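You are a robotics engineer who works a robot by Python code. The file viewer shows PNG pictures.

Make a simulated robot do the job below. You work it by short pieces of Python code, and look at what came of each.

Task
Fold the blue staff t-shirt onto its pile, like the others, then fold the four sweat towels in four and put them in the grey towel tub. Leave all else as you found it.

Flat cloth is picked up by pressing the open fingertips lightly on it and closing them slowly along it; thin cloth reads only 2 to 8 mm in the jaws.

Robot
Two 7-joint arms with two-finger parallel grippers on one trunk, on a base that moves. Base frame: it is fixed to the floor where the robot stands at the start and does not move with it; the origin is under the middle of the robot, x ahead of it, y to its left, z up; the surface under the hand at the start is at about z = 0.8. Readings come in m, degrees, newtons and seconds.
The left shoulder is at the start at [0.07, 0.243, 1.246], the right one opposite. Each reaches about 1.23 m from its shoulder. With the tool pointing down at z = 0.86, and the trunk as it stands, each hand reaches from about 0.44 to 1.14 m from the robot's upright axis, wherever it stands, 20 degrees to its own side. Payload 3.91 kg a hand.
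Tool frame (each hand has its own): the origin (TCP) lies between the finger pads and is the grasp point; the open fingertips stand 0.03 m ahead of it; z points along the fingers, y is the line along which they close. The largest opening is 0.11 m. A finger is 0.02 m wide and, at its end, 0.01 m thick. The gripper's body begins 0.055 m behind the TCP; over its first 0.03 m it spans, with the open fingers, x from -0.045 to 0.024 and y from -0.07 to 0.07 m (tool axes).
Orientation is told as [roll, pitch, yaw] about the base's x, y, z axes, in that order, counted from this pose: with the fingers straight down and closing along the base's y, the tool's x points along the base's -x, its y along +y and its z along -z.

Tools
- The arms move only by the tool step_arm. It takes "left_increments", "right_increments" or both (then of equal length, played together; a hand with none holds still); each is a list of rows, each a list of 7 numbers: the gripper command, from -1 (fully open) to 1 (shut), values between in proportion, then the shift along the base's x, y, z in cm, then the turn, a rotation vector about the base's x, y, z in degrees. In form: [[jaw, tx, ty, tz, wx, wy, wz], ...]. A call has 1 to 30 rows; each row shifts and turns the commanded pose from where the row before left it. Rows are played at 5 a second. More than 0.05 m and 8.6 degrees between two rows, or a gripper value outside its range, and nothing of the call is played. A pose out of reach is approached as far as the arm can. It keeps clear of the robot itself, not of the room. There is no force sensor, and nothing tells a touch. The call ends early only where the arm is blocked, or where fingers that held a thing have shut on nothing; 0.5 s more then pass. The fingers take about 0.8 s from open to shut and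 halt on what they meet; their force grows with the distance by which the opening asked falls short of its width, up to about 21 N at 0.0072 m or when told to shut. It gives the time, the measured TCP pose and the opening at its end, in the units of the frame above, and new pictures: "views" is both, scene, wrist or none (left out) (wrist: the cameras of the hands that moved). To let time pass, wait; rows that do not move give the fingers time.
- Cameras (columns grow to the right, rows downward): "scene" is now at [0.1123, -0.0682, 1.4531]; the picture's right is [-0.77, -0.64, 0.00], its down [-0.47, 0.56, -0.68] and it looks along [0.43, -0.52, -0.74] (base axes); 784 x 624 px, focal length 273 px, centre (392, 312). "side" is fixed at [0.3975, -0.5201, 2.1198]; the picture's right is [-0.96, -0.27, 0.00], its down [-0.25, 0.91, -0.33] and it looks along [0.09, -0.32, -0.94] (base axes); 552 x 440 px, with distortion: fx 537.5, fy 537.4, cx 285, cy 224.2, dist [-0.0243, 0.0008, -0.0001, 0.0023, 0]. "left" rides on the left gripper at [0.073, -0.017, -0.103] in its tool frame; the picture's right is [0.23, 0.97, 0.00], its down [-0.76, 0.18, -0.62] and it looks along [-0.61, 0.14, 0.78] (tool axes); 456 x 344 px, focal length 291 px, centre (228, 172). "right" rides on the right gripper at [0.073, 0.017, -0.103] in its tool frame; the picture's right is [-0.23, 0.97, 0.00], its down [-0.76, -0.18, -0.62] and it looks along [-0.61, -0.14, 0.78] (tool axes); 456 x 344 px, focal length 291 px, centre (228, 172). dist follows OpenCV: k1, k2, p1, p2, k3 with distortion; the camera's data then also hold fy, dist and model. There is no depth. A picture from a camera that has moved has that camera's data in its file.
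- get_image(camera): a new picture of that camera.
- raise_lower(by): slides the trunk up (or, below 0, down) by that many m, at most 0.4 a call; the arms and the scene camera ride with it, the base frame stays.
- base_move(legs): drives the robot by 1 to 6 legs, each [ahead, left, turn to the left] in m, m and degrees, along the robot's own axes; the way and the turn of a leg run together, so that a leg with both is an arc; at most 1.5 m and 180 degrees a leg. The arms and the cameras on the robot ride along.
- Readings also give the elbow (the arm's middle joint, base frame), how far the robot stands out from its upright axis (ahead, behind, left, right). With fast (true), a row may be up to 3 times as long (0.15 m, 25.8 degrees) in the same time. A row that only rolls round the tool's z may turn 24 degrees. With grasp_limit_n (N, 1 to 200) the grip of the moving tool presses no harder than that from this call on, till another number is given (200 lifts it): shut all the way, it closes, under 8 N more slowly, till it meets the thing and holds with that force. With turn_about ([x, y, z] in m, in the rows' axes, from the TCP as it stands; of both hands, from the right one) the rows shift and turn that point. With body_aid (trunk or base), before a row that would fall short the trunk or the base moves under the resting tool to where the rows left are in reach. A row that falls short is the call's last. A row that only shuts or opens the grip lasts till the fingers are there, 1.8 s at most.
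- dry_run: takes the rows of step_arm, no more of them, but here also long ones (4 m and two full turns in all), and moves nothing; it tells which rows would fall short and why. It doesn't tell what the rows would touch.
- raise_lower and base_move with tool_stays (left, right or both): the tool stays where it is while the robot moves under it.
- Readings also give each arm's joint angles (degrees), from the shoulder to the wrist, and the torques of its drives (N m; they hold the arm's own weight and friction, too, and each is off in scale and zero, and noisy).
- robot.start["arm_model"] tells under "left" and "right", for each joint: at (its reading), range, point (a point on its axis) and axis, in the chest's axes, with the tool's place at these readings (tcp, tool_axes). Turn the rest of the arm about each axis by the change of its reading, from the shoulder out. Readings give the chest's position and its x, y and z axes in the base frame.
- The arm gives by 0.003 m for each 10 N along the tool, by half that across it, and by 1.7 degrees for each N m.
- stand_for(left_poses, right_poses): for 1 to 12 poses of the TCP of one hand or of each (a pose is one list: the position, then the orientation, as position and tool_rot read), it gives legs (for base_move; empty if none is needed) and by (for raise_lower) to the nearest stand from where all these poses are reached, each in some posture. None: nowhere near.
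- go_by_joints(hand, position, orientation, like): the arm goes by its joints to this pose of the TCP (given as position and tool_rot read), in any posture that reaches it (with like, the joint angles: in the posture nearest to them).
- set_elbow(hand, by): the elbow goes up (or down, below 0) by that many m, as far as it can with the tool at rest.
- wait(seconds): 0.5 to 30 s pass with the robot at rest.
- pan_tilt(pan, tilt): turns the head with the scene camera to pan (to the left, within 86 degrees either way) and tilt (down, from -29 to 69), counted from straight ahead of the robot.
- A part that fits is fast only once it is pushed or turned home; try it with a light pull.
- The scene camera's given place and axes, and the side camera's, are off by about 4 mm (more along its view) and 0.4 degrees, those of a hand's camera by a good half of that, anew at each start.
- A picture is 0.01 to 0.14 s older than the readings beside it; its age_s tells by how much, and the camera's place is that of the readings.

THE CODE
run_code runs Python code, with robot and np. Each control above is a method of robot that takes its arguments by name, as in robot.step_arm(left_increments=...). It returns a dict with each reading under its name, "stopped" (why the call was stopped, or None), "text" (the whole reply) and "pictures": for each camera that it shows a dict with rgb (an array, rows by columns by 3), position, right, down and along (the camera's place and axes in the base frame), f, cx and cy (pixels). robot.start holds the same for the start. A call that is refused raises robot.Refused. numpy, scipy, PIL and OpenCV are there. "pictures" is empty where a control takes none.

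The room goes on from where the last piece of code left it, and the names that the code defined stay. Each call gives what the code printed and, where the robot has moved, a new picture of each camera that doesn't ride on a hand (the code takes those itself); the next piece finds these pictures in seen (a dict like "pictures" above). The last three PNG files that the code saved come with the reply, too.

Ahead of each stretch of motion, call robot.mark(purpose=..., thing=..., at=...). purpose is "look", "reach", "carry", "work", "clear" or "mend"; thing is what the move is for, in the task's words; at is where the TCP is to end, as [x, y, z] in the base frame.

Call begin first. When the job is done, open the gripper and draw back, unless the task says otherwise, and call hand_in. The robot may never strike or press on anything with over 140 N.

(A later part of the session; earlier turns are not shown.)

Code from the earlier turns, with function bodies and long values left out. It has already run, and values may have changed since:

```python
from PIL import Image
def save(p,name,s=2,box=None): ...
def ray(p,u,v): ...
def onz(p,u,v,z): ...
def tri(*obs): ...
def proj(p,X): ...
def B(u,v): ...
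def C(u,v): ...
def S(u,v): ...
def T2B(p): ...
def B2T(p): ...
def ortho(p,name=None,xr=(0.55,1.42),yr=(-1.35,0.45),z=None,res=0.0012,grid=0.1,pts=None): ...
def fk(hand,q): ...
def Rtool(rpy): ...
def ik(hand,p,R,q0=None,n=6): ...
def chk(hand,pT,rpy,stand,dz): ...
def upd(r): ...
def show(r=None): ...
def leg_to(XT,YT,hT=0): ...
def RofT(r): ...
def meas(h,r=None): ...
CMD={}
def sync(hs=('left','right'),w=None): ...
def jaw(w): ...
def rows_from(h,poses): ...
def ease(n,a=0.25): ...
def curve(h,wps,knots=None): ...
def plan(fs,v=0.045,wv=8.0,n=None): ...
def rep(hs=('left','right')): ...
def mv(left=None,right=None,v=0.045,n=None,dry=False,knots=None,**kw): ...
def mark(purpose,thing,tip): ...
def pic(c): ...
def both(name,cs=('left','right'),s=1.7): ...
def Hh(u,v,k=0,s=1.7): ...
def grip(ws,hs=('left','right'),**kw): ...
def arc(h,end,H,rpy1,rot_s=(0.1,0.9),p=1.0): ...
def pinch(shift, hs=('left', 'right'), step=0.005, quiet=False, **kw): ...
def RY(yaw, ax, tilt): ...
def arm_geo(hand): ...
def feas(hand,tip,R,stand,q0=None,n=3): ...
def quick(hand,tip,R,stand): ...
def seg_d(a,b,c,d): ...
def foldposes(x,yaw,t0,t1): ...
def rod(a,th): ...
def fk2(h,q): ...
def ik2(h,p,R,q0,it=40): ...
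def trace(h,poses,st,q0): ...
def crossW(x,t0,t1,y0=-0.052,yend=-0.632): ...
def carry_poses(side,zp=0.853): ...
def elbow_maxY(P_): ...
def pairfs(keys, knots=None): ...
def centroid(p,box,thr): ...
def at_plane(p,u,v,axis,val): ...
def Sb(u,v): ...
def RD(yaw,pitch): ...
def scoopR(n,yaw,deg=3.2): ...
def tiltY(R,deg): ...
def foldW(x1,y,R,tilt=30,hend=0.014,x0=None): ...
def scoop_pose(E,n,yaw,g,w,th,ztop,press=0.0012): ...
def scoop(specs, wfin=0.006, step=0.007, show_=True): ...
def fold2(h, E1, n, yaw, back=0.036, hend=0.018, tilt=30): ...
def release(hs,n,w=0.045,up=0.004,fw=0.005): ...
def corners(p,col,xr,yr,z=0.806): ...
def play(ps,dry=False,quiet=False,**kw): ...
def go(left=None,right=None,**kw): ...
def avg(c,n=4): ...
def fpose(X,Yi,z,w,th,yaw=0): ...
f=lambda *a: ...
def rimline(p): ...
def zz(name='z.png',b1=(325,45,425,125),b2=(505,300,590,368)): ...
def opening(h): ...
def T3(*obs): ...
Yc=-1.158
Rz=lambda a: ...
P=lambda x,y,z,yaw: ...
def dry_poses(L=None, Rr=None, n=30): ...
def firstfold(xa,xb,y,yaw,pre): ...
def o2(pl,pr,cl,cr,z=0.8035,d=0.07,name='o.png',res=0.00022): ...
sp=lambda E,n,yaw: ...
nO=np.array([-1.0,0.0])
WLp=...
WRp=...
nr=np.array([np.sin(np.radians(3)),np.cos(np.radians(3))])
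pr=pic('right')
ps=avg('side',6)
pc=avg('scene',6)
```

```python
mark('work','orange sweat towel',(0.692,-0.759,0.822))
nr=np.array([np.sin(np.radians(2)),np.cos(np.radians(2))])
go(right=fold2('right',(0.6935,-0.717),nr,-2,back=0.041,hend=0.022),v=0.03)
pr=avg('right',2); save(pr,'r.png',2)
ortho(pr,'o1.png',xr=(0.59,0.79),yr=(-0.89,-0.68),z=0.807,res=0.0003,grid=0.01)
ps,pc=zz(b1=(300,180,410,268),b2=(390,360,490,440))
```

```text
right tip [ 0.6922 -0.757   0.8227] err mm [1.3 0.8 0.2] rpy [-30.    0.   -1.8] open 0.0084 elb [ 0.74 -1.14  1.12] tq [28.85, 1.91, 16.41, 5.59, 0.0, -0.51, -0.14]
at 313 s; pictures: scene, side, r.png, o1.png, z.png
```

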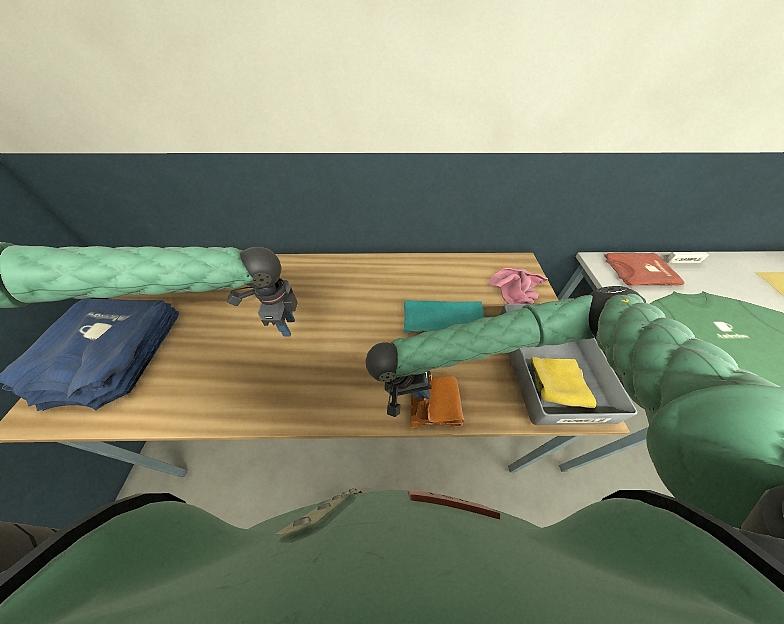

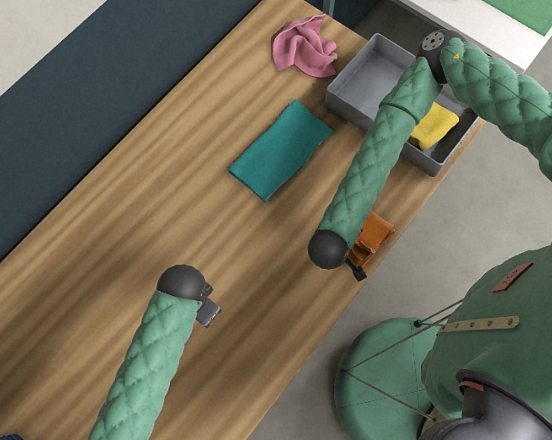

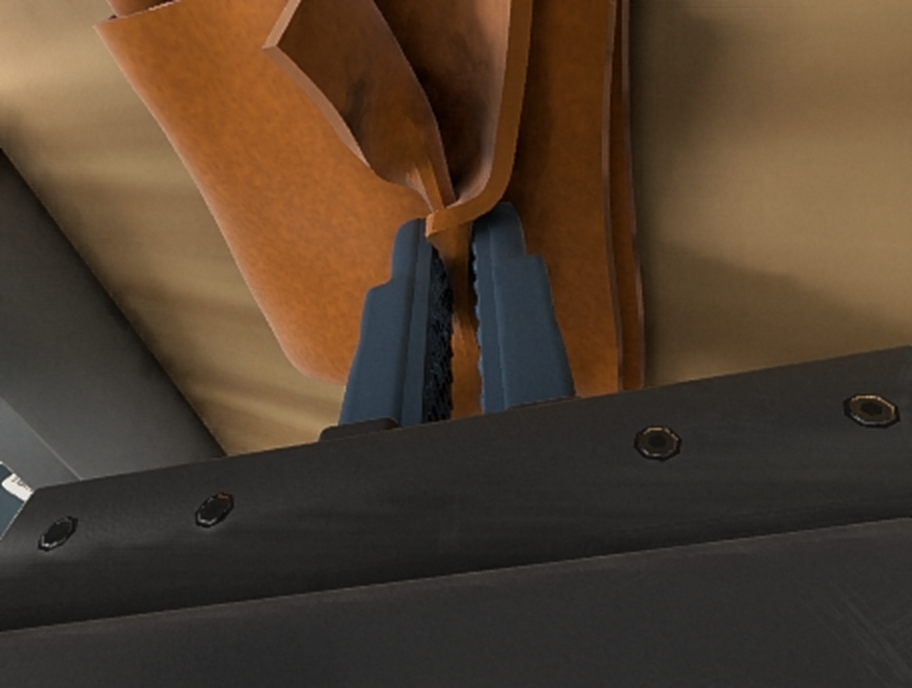

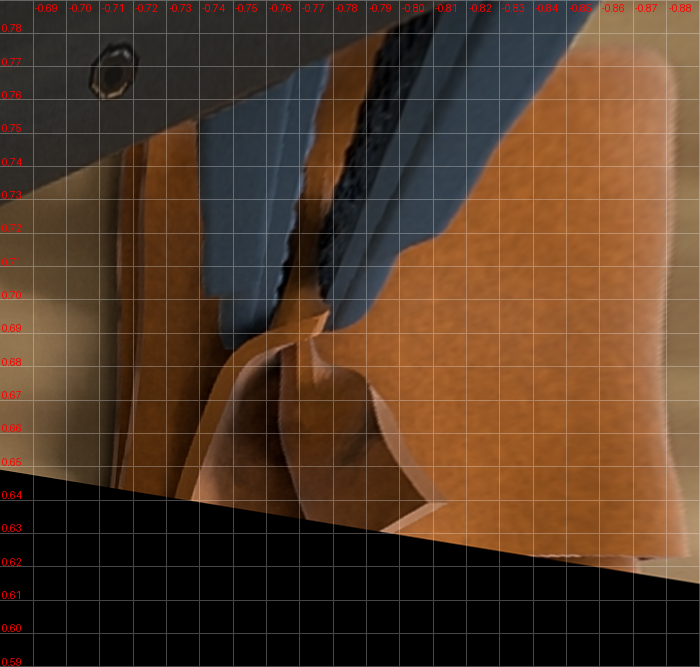

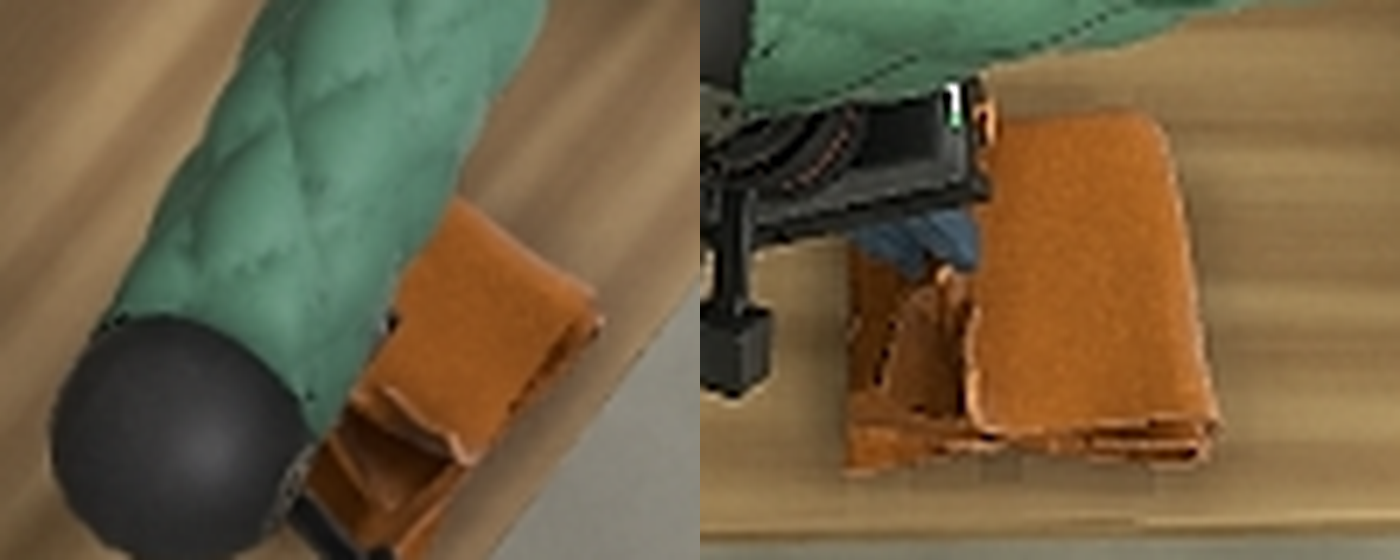

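```python
mark('clear','orange sweat towel',(0.70,-0.71,0.87))
t,R,_=CMD['right']; n3=np.array([nr[0],nr[1],0])
play({'right':[(t+n3*0.005+[0,0,0.004],R,0.021),(t+n3*0.014+[0,0,0.008],R,0.034),(t+n3*0.028+[0,0,0.012],R,0.042),(t+n3*0.043+[0,0,0.020],scoopR(nr,-2,-25),0.046),(t+n3*0.05+[0,0,0.04],scoopR(nr,-2,-18),0.046)]})
pr=avg('right',2); save(pr,'r.png',2)
ps,pc=zz(b1=(300,180,410,268),b2=(390,360,490,440))
```

```text
right tip [ 0.6941 -0.7083  0.8624] err mm [ 1.5 -0.5 -0.1] rpy [-18.2  -0.1  -1.8] open 0.0458 elb [ 0.78 -1.12  1.19] tq [31.73, 0.38, 17.35, 4.15, 0.13, -0.48, -0.19]
at 315 s; pictures: scene, side, r.png, z.png
```

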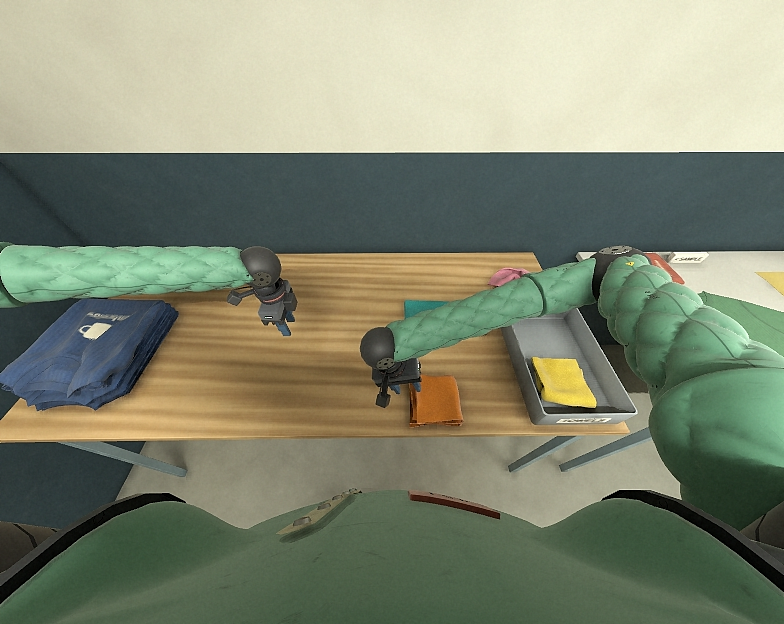

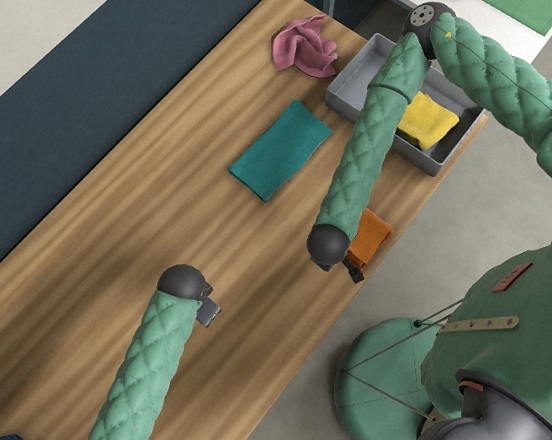

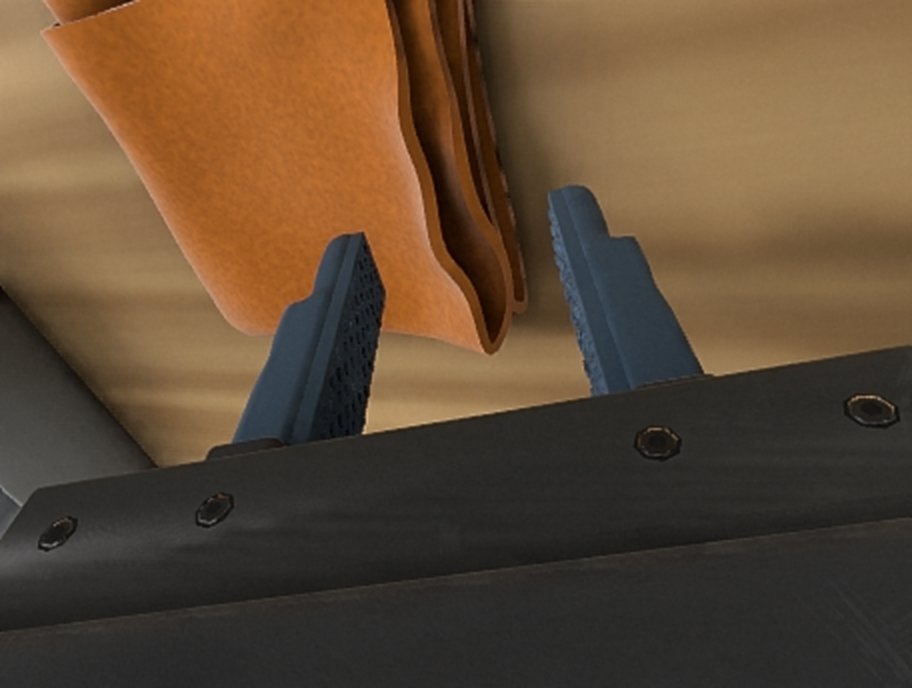

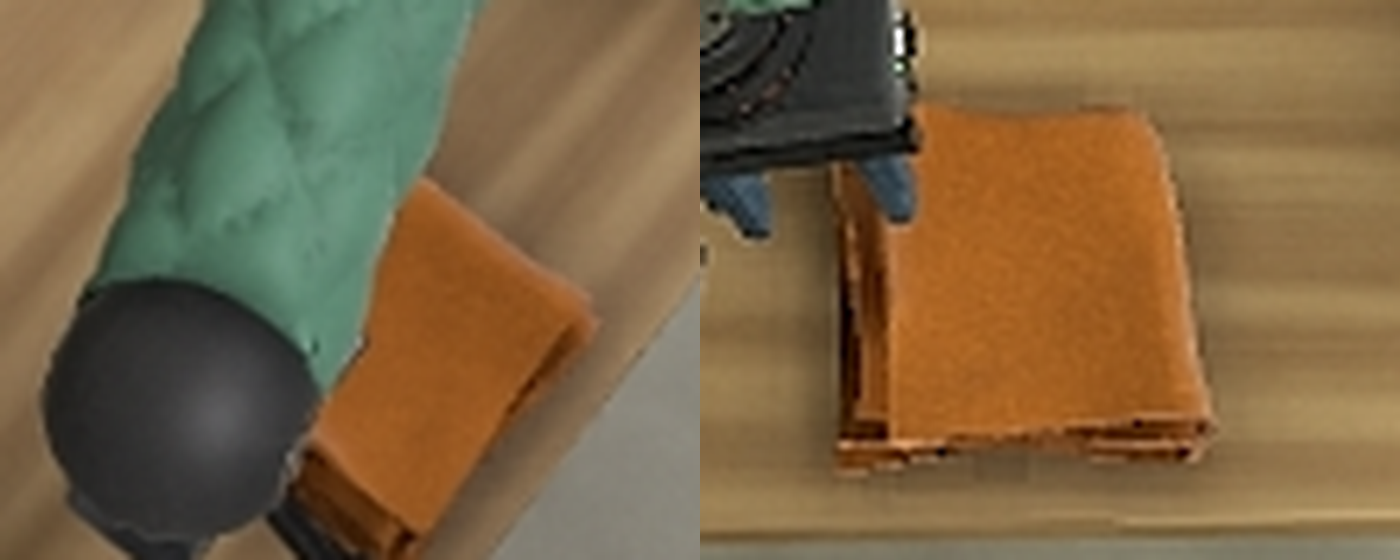

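```python
ortho(pr,'o2.png',xr=(0.59,0.80),yr=(-0.89,-0.68),z=0.812,res=0.0003,grid=0.01)
mark('reach','orange sweat towel',(0.745,-0.787,0.81))
W=[((0.715,-0.74,0.885),scoopR(nO,40,2),0.046),((0.746,-0.787,0.865),scoopR(nO,90,11),0.048)]
print(dry_poses(None,[(w[0],w[1]) for w in W]+[((0.727,-0.787,0.81),scoopR(nO,90,14)),((0.72,-0.80,0.95),scoopR(nO,90,22)),((0.72,-1.0,1.03),scoopR(nO,90,22)),((0.76,-1.158,1.0),scoopR(nO,90,22)),((0.86,-1.158,0.90),scoopR(nO,90,24)),((0.925,-1.158,0.83),scoopR(nO,90,13))]))
go(right=W,v=0.04)
pr=avg('right',2); save(pr,'r.png',2)
ortho(pr,'o1.png',xr=(0.59,0.80),yr=(-0.89,-0.68),z=0.812,res=0.0003,grid=0.01)
Image.fromarray(np.hstack([np.array(Image.open('o1.png')),np.array(Image.open('o2.png'))])).save('o.png'); save(pr,'r.png',2)
```

```text
every row is in reach
right tip [ 0.7473 -0.7874  0.8638] err mm [ 1.3 -0.4 -1.2] rpy [10.9 -0.1 90. ] open 0.049 elb [ 0.73 -1.25  1.28] tq [31.81, 2.38, 17.4, 2.61, 0.1, -0.28, -0.12]
at 319 s; pictures: scene, side, o1.png, o.png, r.png
```

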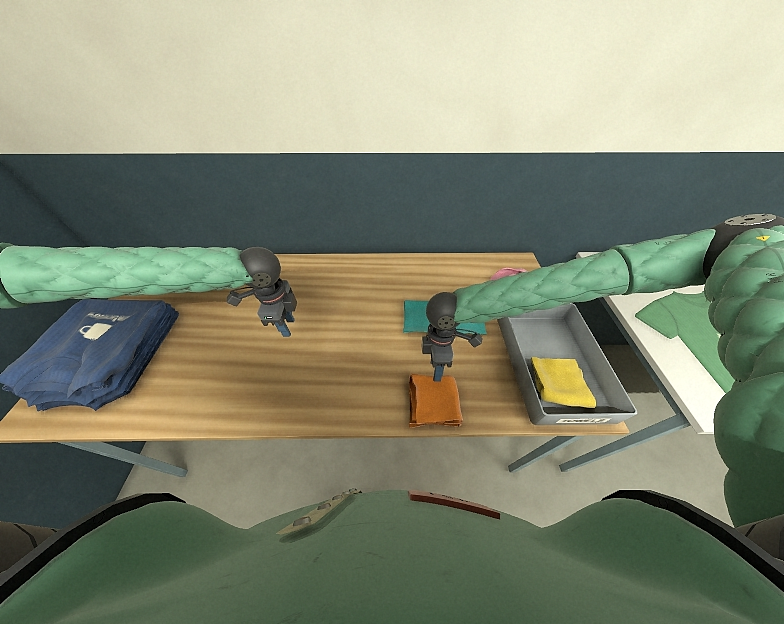

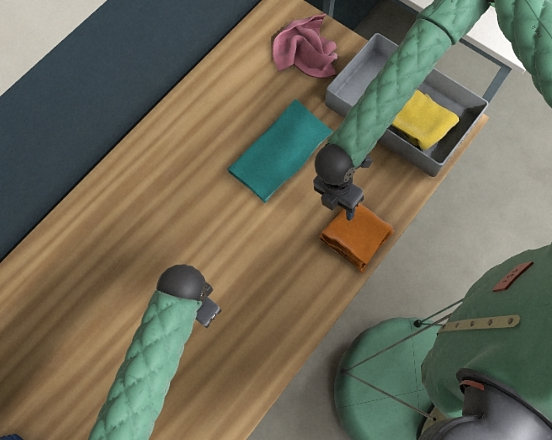

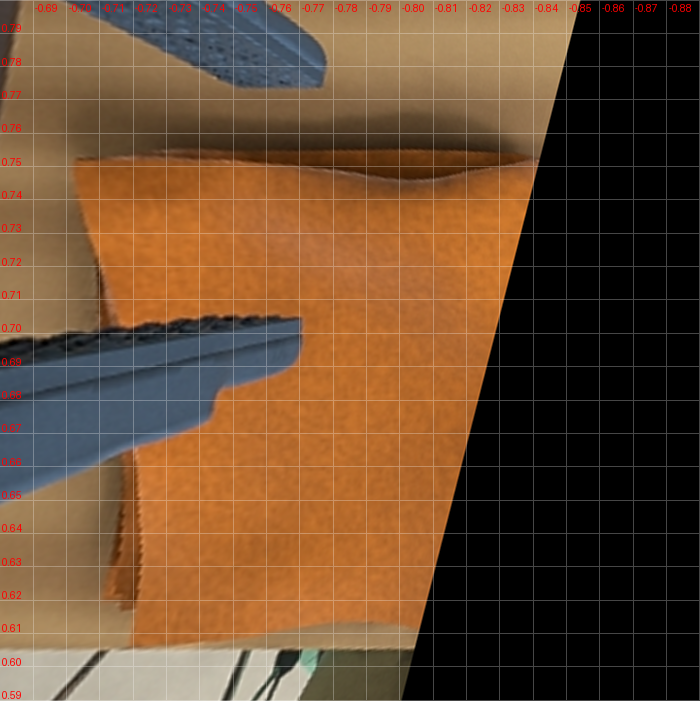

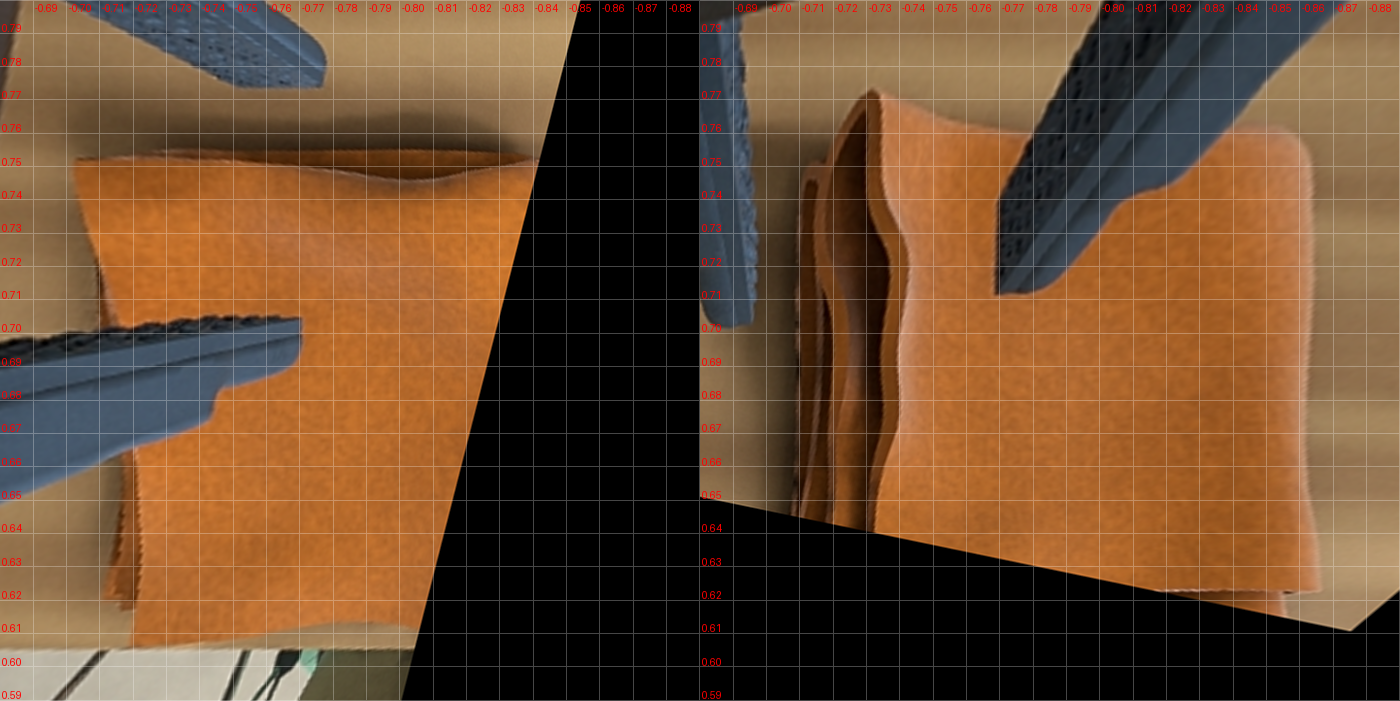

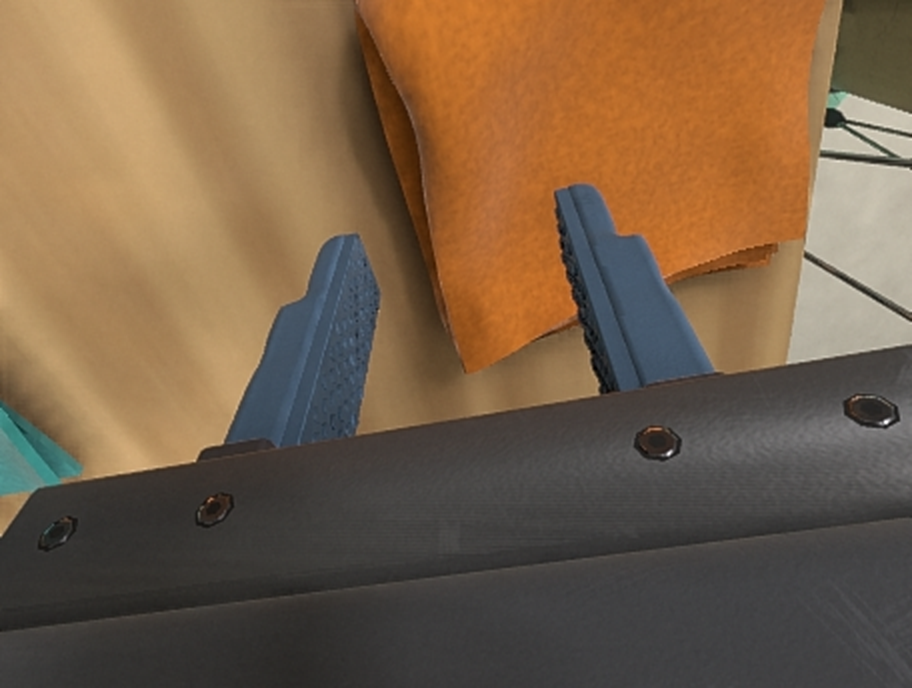

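```python
scoop({'right':dict(E=(0.753,-0.785),n=nO,yaw=90,g=0.038,gap=0.008,ztop=0.8138,th0=12.5,th1=19,wfin=0.013)})
pr=avg('right',2); save(pr,'r.png',2)
ps,pc=zz(b1=(300,180,410,268),b2=(390,360,490,440))
```

```text
right give mm 1.5
right tip [ 0.7219 -0.7845  0.8127] err mm [2.1 0.1 1.1] rpy [18.8 -0.1 89.9] open 0.0119 elb [ 0.74 -1.23  1.25] tq [30.84, 2.66, 15.08, 2.43, 0.2, -0.27, -0.07]
at 322 s; pictures: scene, side, r.png, z.png
```

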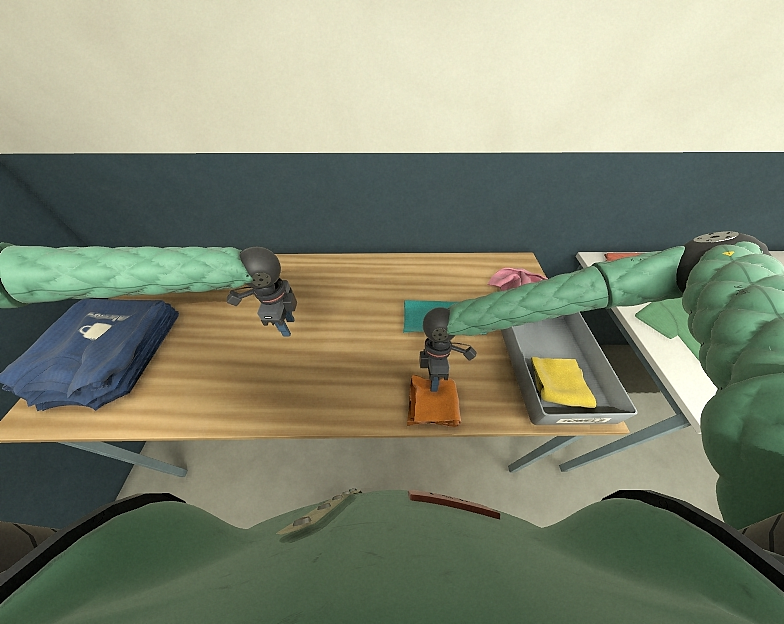

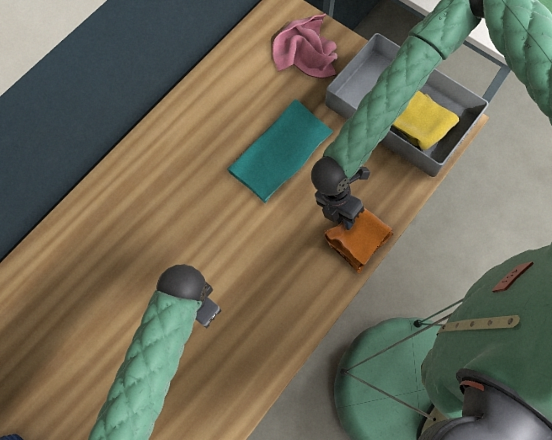

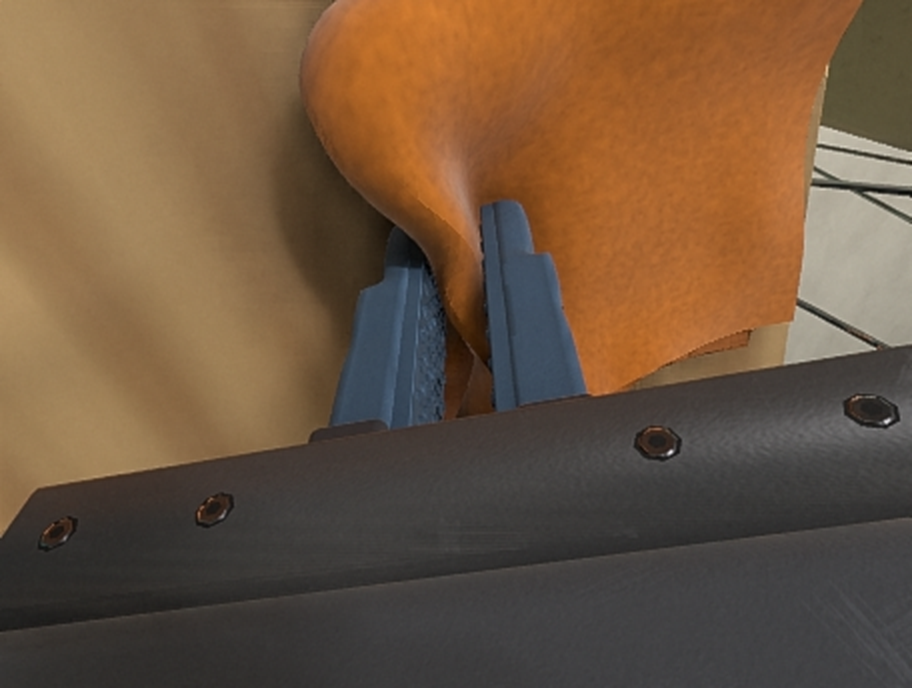

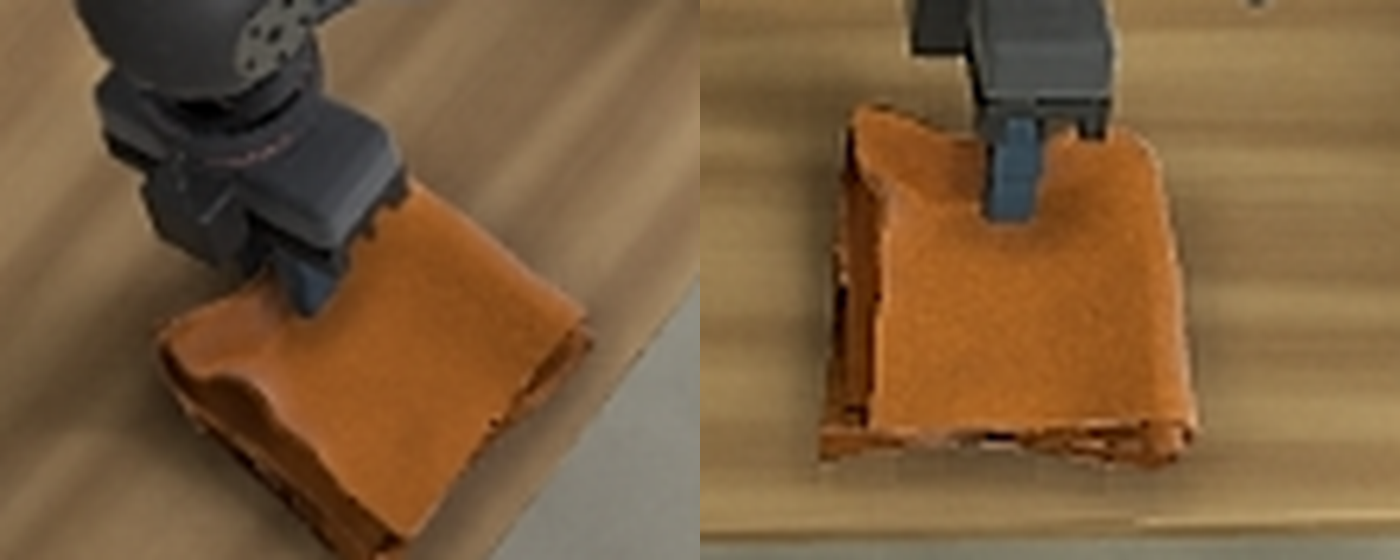

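```python
mark('carry','orange sweat towel',(0.922,Yc,0.83))
R22=scoopR(nO,90,24)
go(right=[((0.705,-0.790,0.885),R22,None),((0.70,-0.85,0.985),R22,None),((0.715,-1.03,1.025),R22,None),((0.745,Yc,0.985),R22,None)],v=0.042)
pr=avg('right',2); save(pr,'r.png',2)
ps,pc=zz(b1=(365,65,495,169),b2=(505,315,635,419))
```

```text
right tip [ 0.7464 -1.1598  0.9834] err mm [ 1.4 -1.8 -1.6] rpy [23.5 -0.1 89.7] open 0.0113 elb [ 0.44 -1.43  1.36] tq [16.46, -4.04, 19.56, -0.05, 0.06, -0.61, -0.03]
at 327 s; pictures: scene, side, r.png, z.png
```

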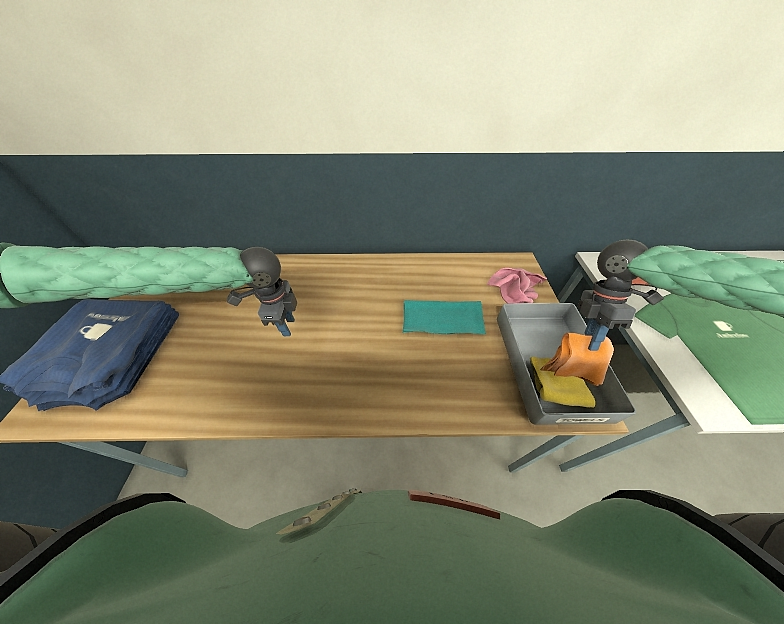

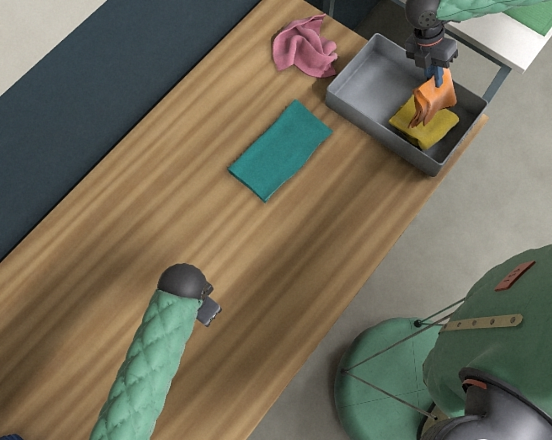

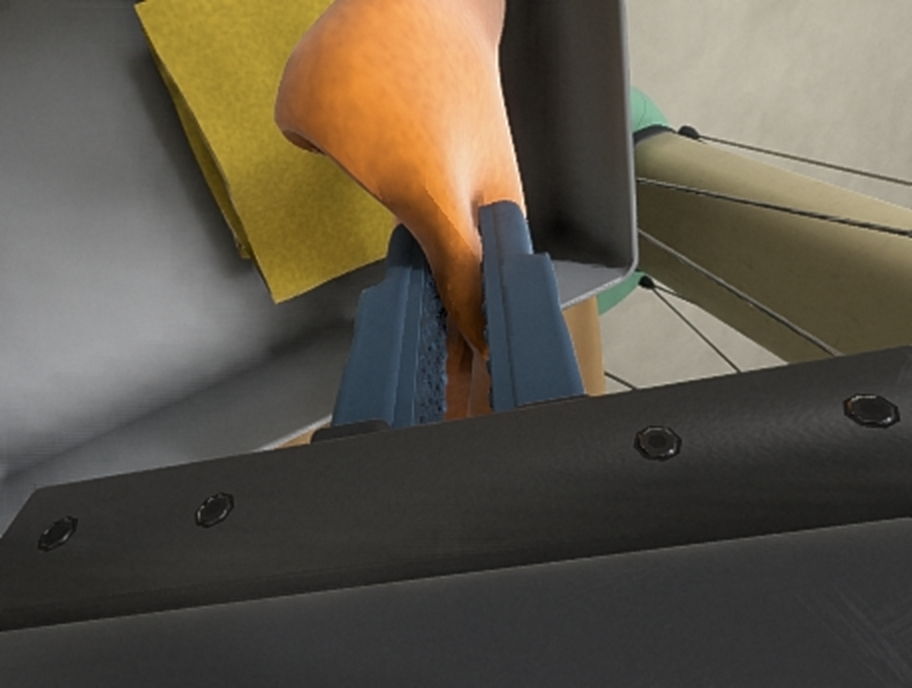

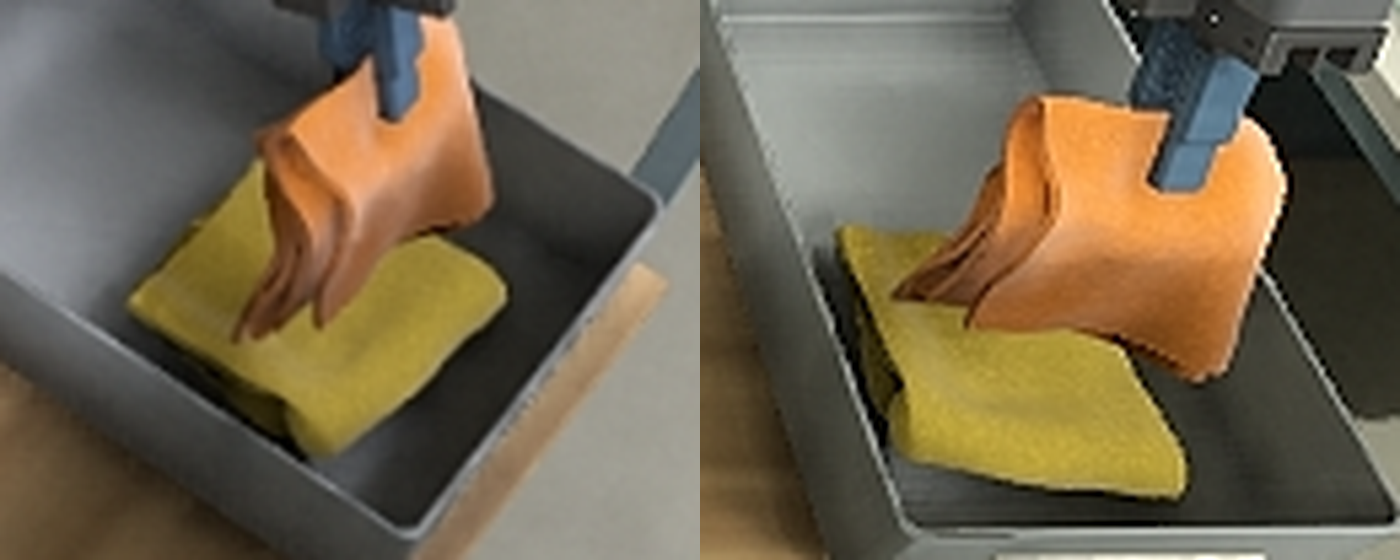

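```python
print(T3((pc,505+197/700*130-0.5,315+298/560*104-0.5),(ps,365+237/700*130-0.5,65+342/560*104-0.5)))
go(right=[((0.770,Yc,0.953),R22,None),((0.805,Yc,0.930),R22,None),((0.850,Yc,0.902),R22,None),((0.893,Yc,0.866),scoopR(nO,90,22),None),((0.921,Yc,0.830),scoopR(nO,90,15),None)],v=0.025)
pr=avg('right',2); save(pr,'r.png',2)
ps,pc=zz(b1=(325,40,455,144),b2=(490,290,620,394))
```

```text
(array([ 0.7472, -1.0859,  0.8709]), [1.4, 1.4])
right tip [ 0.9217 -1.1596  0.8287] err mm [ 0.7 -1.6 -1.3] rpy [15.2 -0.3 89.7] open 0.0107 elb [ 0.6  -1.37  1.31] tq [31.14, 4.99, 19.18, -1.15, -0.07, -0.32, -0.1]
at 330 s; pictures: scene, side, r.png, z.png
```

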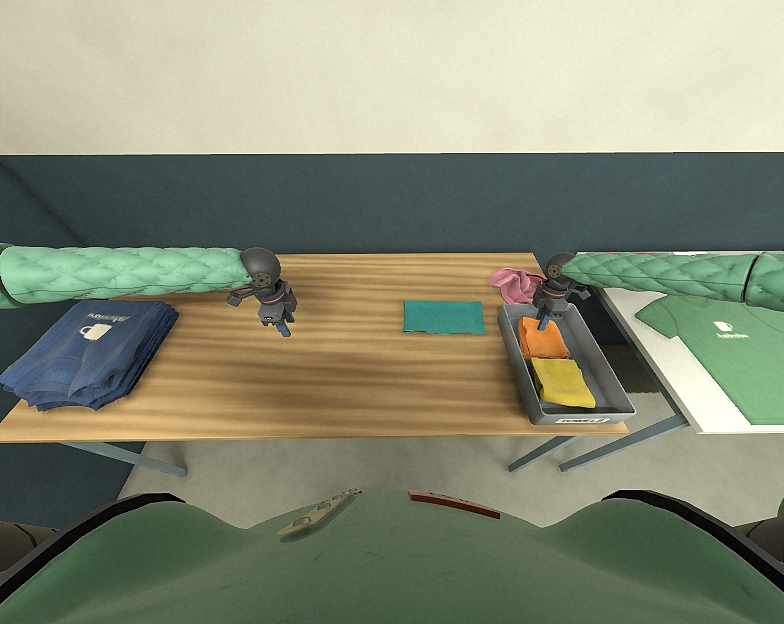

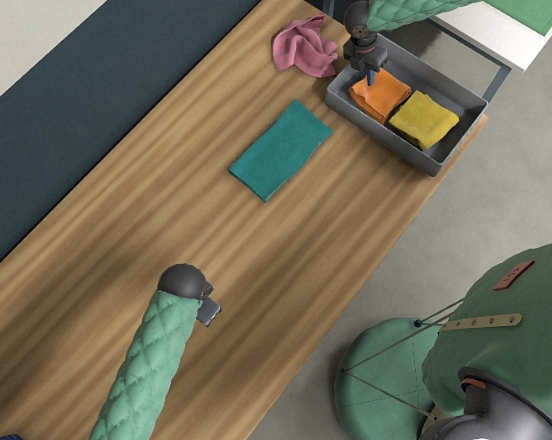

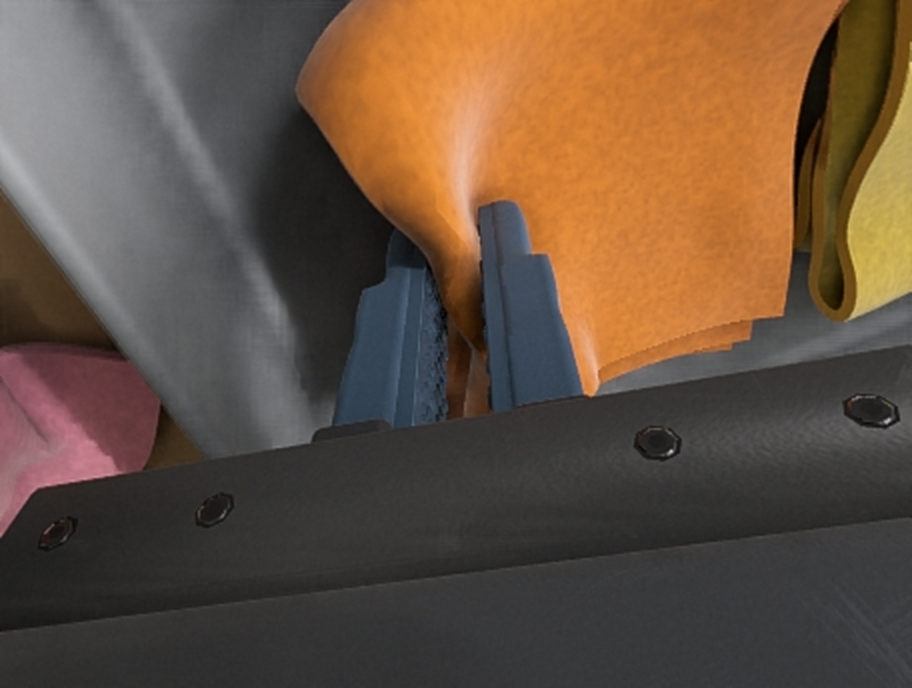

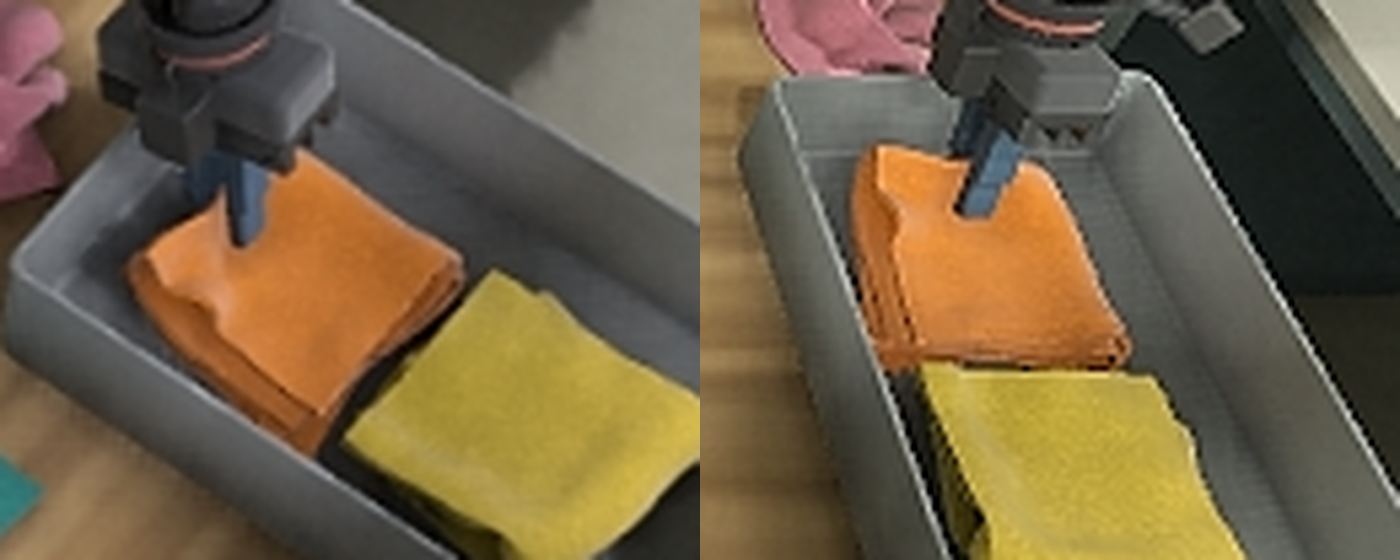

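```python
mark('clear','orange sweat towel',(0.905,Yc,0.90))
t,R,_=CMD['right']
play({'right':[(t+[-0.002,0,0.003],R,0.022),(t+[-0.006,0,0.010],scoopR(nO,90,12),0.033),(t+[-0.009,0,0.022],scoopR(nO,90,9),0.040)]},quiet=True)
mark('reach','teal sweat towel',(0.984,-0.975,0.805))
nr=np.array([np.sin(np.radians(4.5)),np.cos(np.radians(4.5))])
go(right=[((0.912,-1.150,0.905),scoopR(nO,84,4),0.040),((0.935,-1.08,0.935),(0,0,48),0.040),((0.975,-0.99,0.915),scoopR(nr,8,4),0.040),((0.984,-0.975,0.857),scoopR(nr,-4.5,6),0.040)],v=0.042)
pr=avg('right',2); save(pr,'r.png',2)
ortho(pr,'o1.png',xr=(0.89,1.09),yr=(-1.08,-0.90),z=0.806,res=0.0003,grid=0.01)
ps=avg('side',4); ortho(ps,'o2.png',xr=(0.58,1.12),yr=(-1.32,-0.66),z=0.807,res=0.0007,grid=0.02)
```

```text
right tip [ 0.9855 -0.9753  0.8564] err mm [ 1.5 -0.3 -0.6] rpy [ 5.8  0.  -4.6] open 0.04 elb [ 0.66 -1.32  1.3 ] tq [34.35, 3.75, 21.5, -0.5, -0.12, 0.03, -0.13]
at 336 s; pictures: scene, side, r.png, o1.png, o2.png
```

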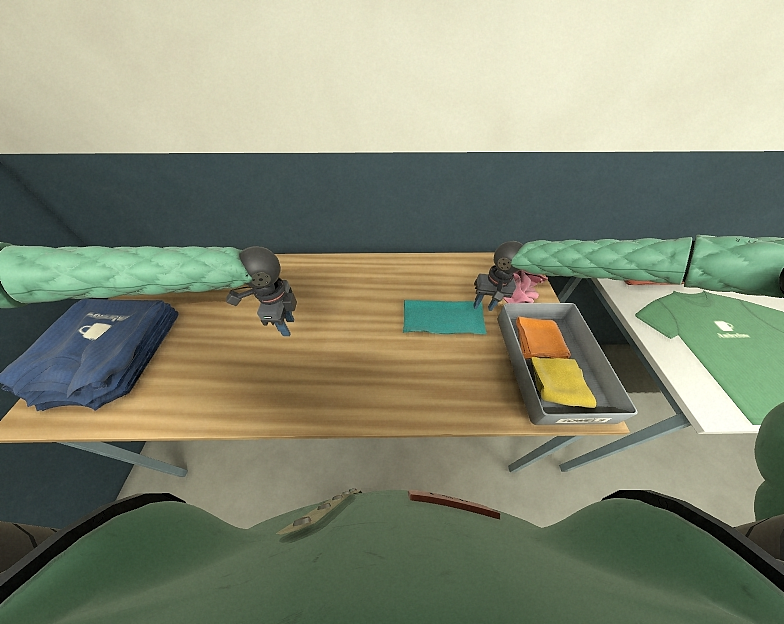

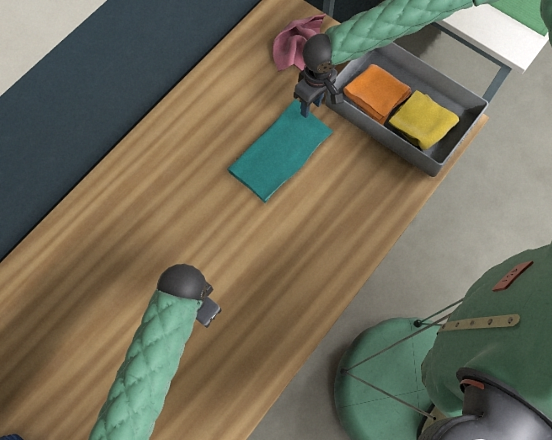

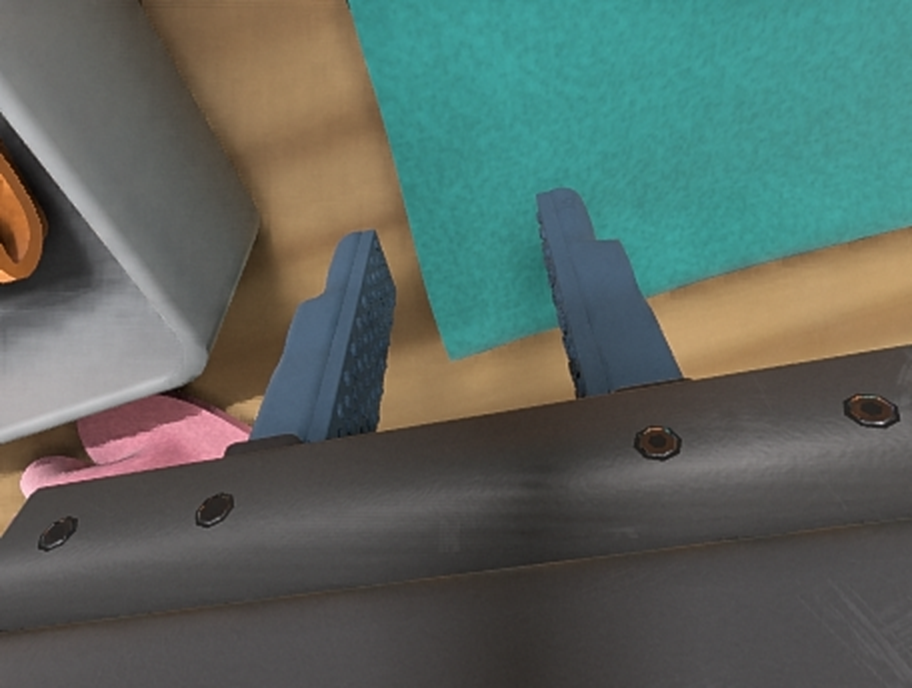

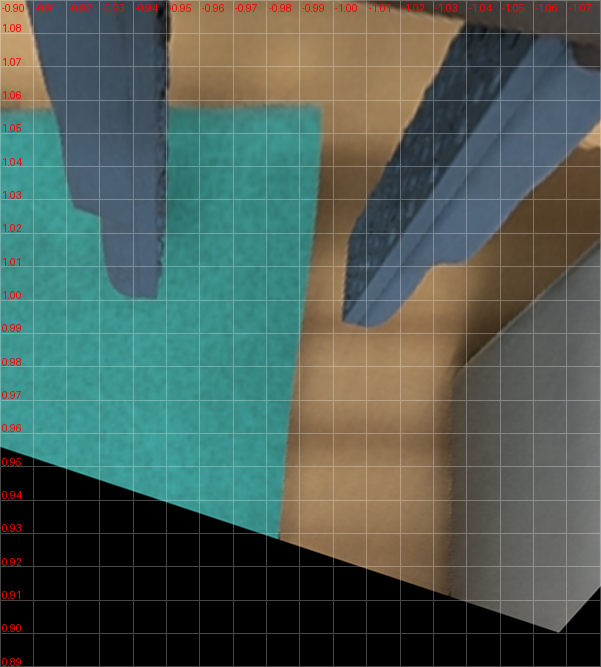

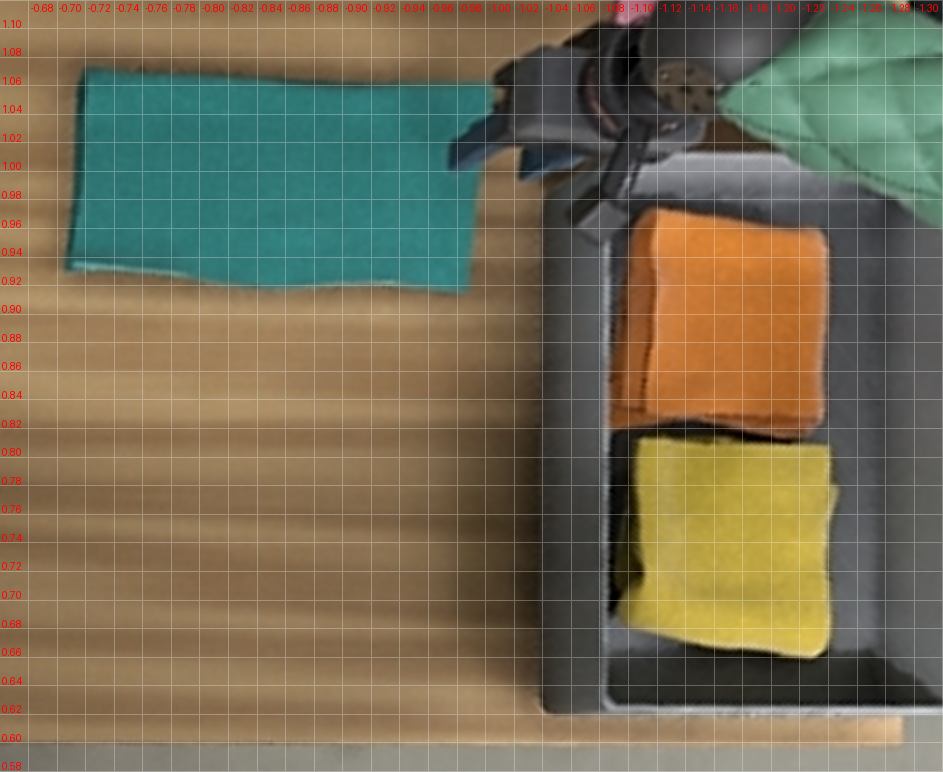

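```python
scoop({'right':dict(E=(0.985,-0.9895),n=nr,yaw=-4.5,g=0.035,gap=0.005,ztop=0.8072,th0=6,th1=10.5,wfin=0.012)})
pr=pic('right'); save(pr,'r.png',2)
ps=avg('side',6); pc=avg('scene',6)
ortho(ps,'o1.png',xr=(0.88,1.10),yr=(-1.04,-0.68),z=0.806,res=0.0005,grid=0.02); ortho(pc,'o2.png',xr=(0.88,1.10),yr=(-1.04,-0.68),z=0.806,res=0.0005,grid=0.02)
Image.fromarray(np.hstack([np.array(Image.open('o1.png')),np.array(Image.open('o2.png'))])).save('o.png'); import os; os.remove('o1.png'); os.remove('o2.png'); save(pr,'r.png',2)
```

```text
right give mm 1.1
right tip [ 0.9865 -0.9606  0.8064] err mm [ 0.7 -0.4  0.8] rpy [10.5 -0.2 -4.6] open 0.0107 elb [ 0.66 -1.31  1.27] tq [32.0, 5.9, 18.56, 0.33, 0.13, -0.15, -0.06]
at 339 s; pictures: scene, side, o.png, r.png
```

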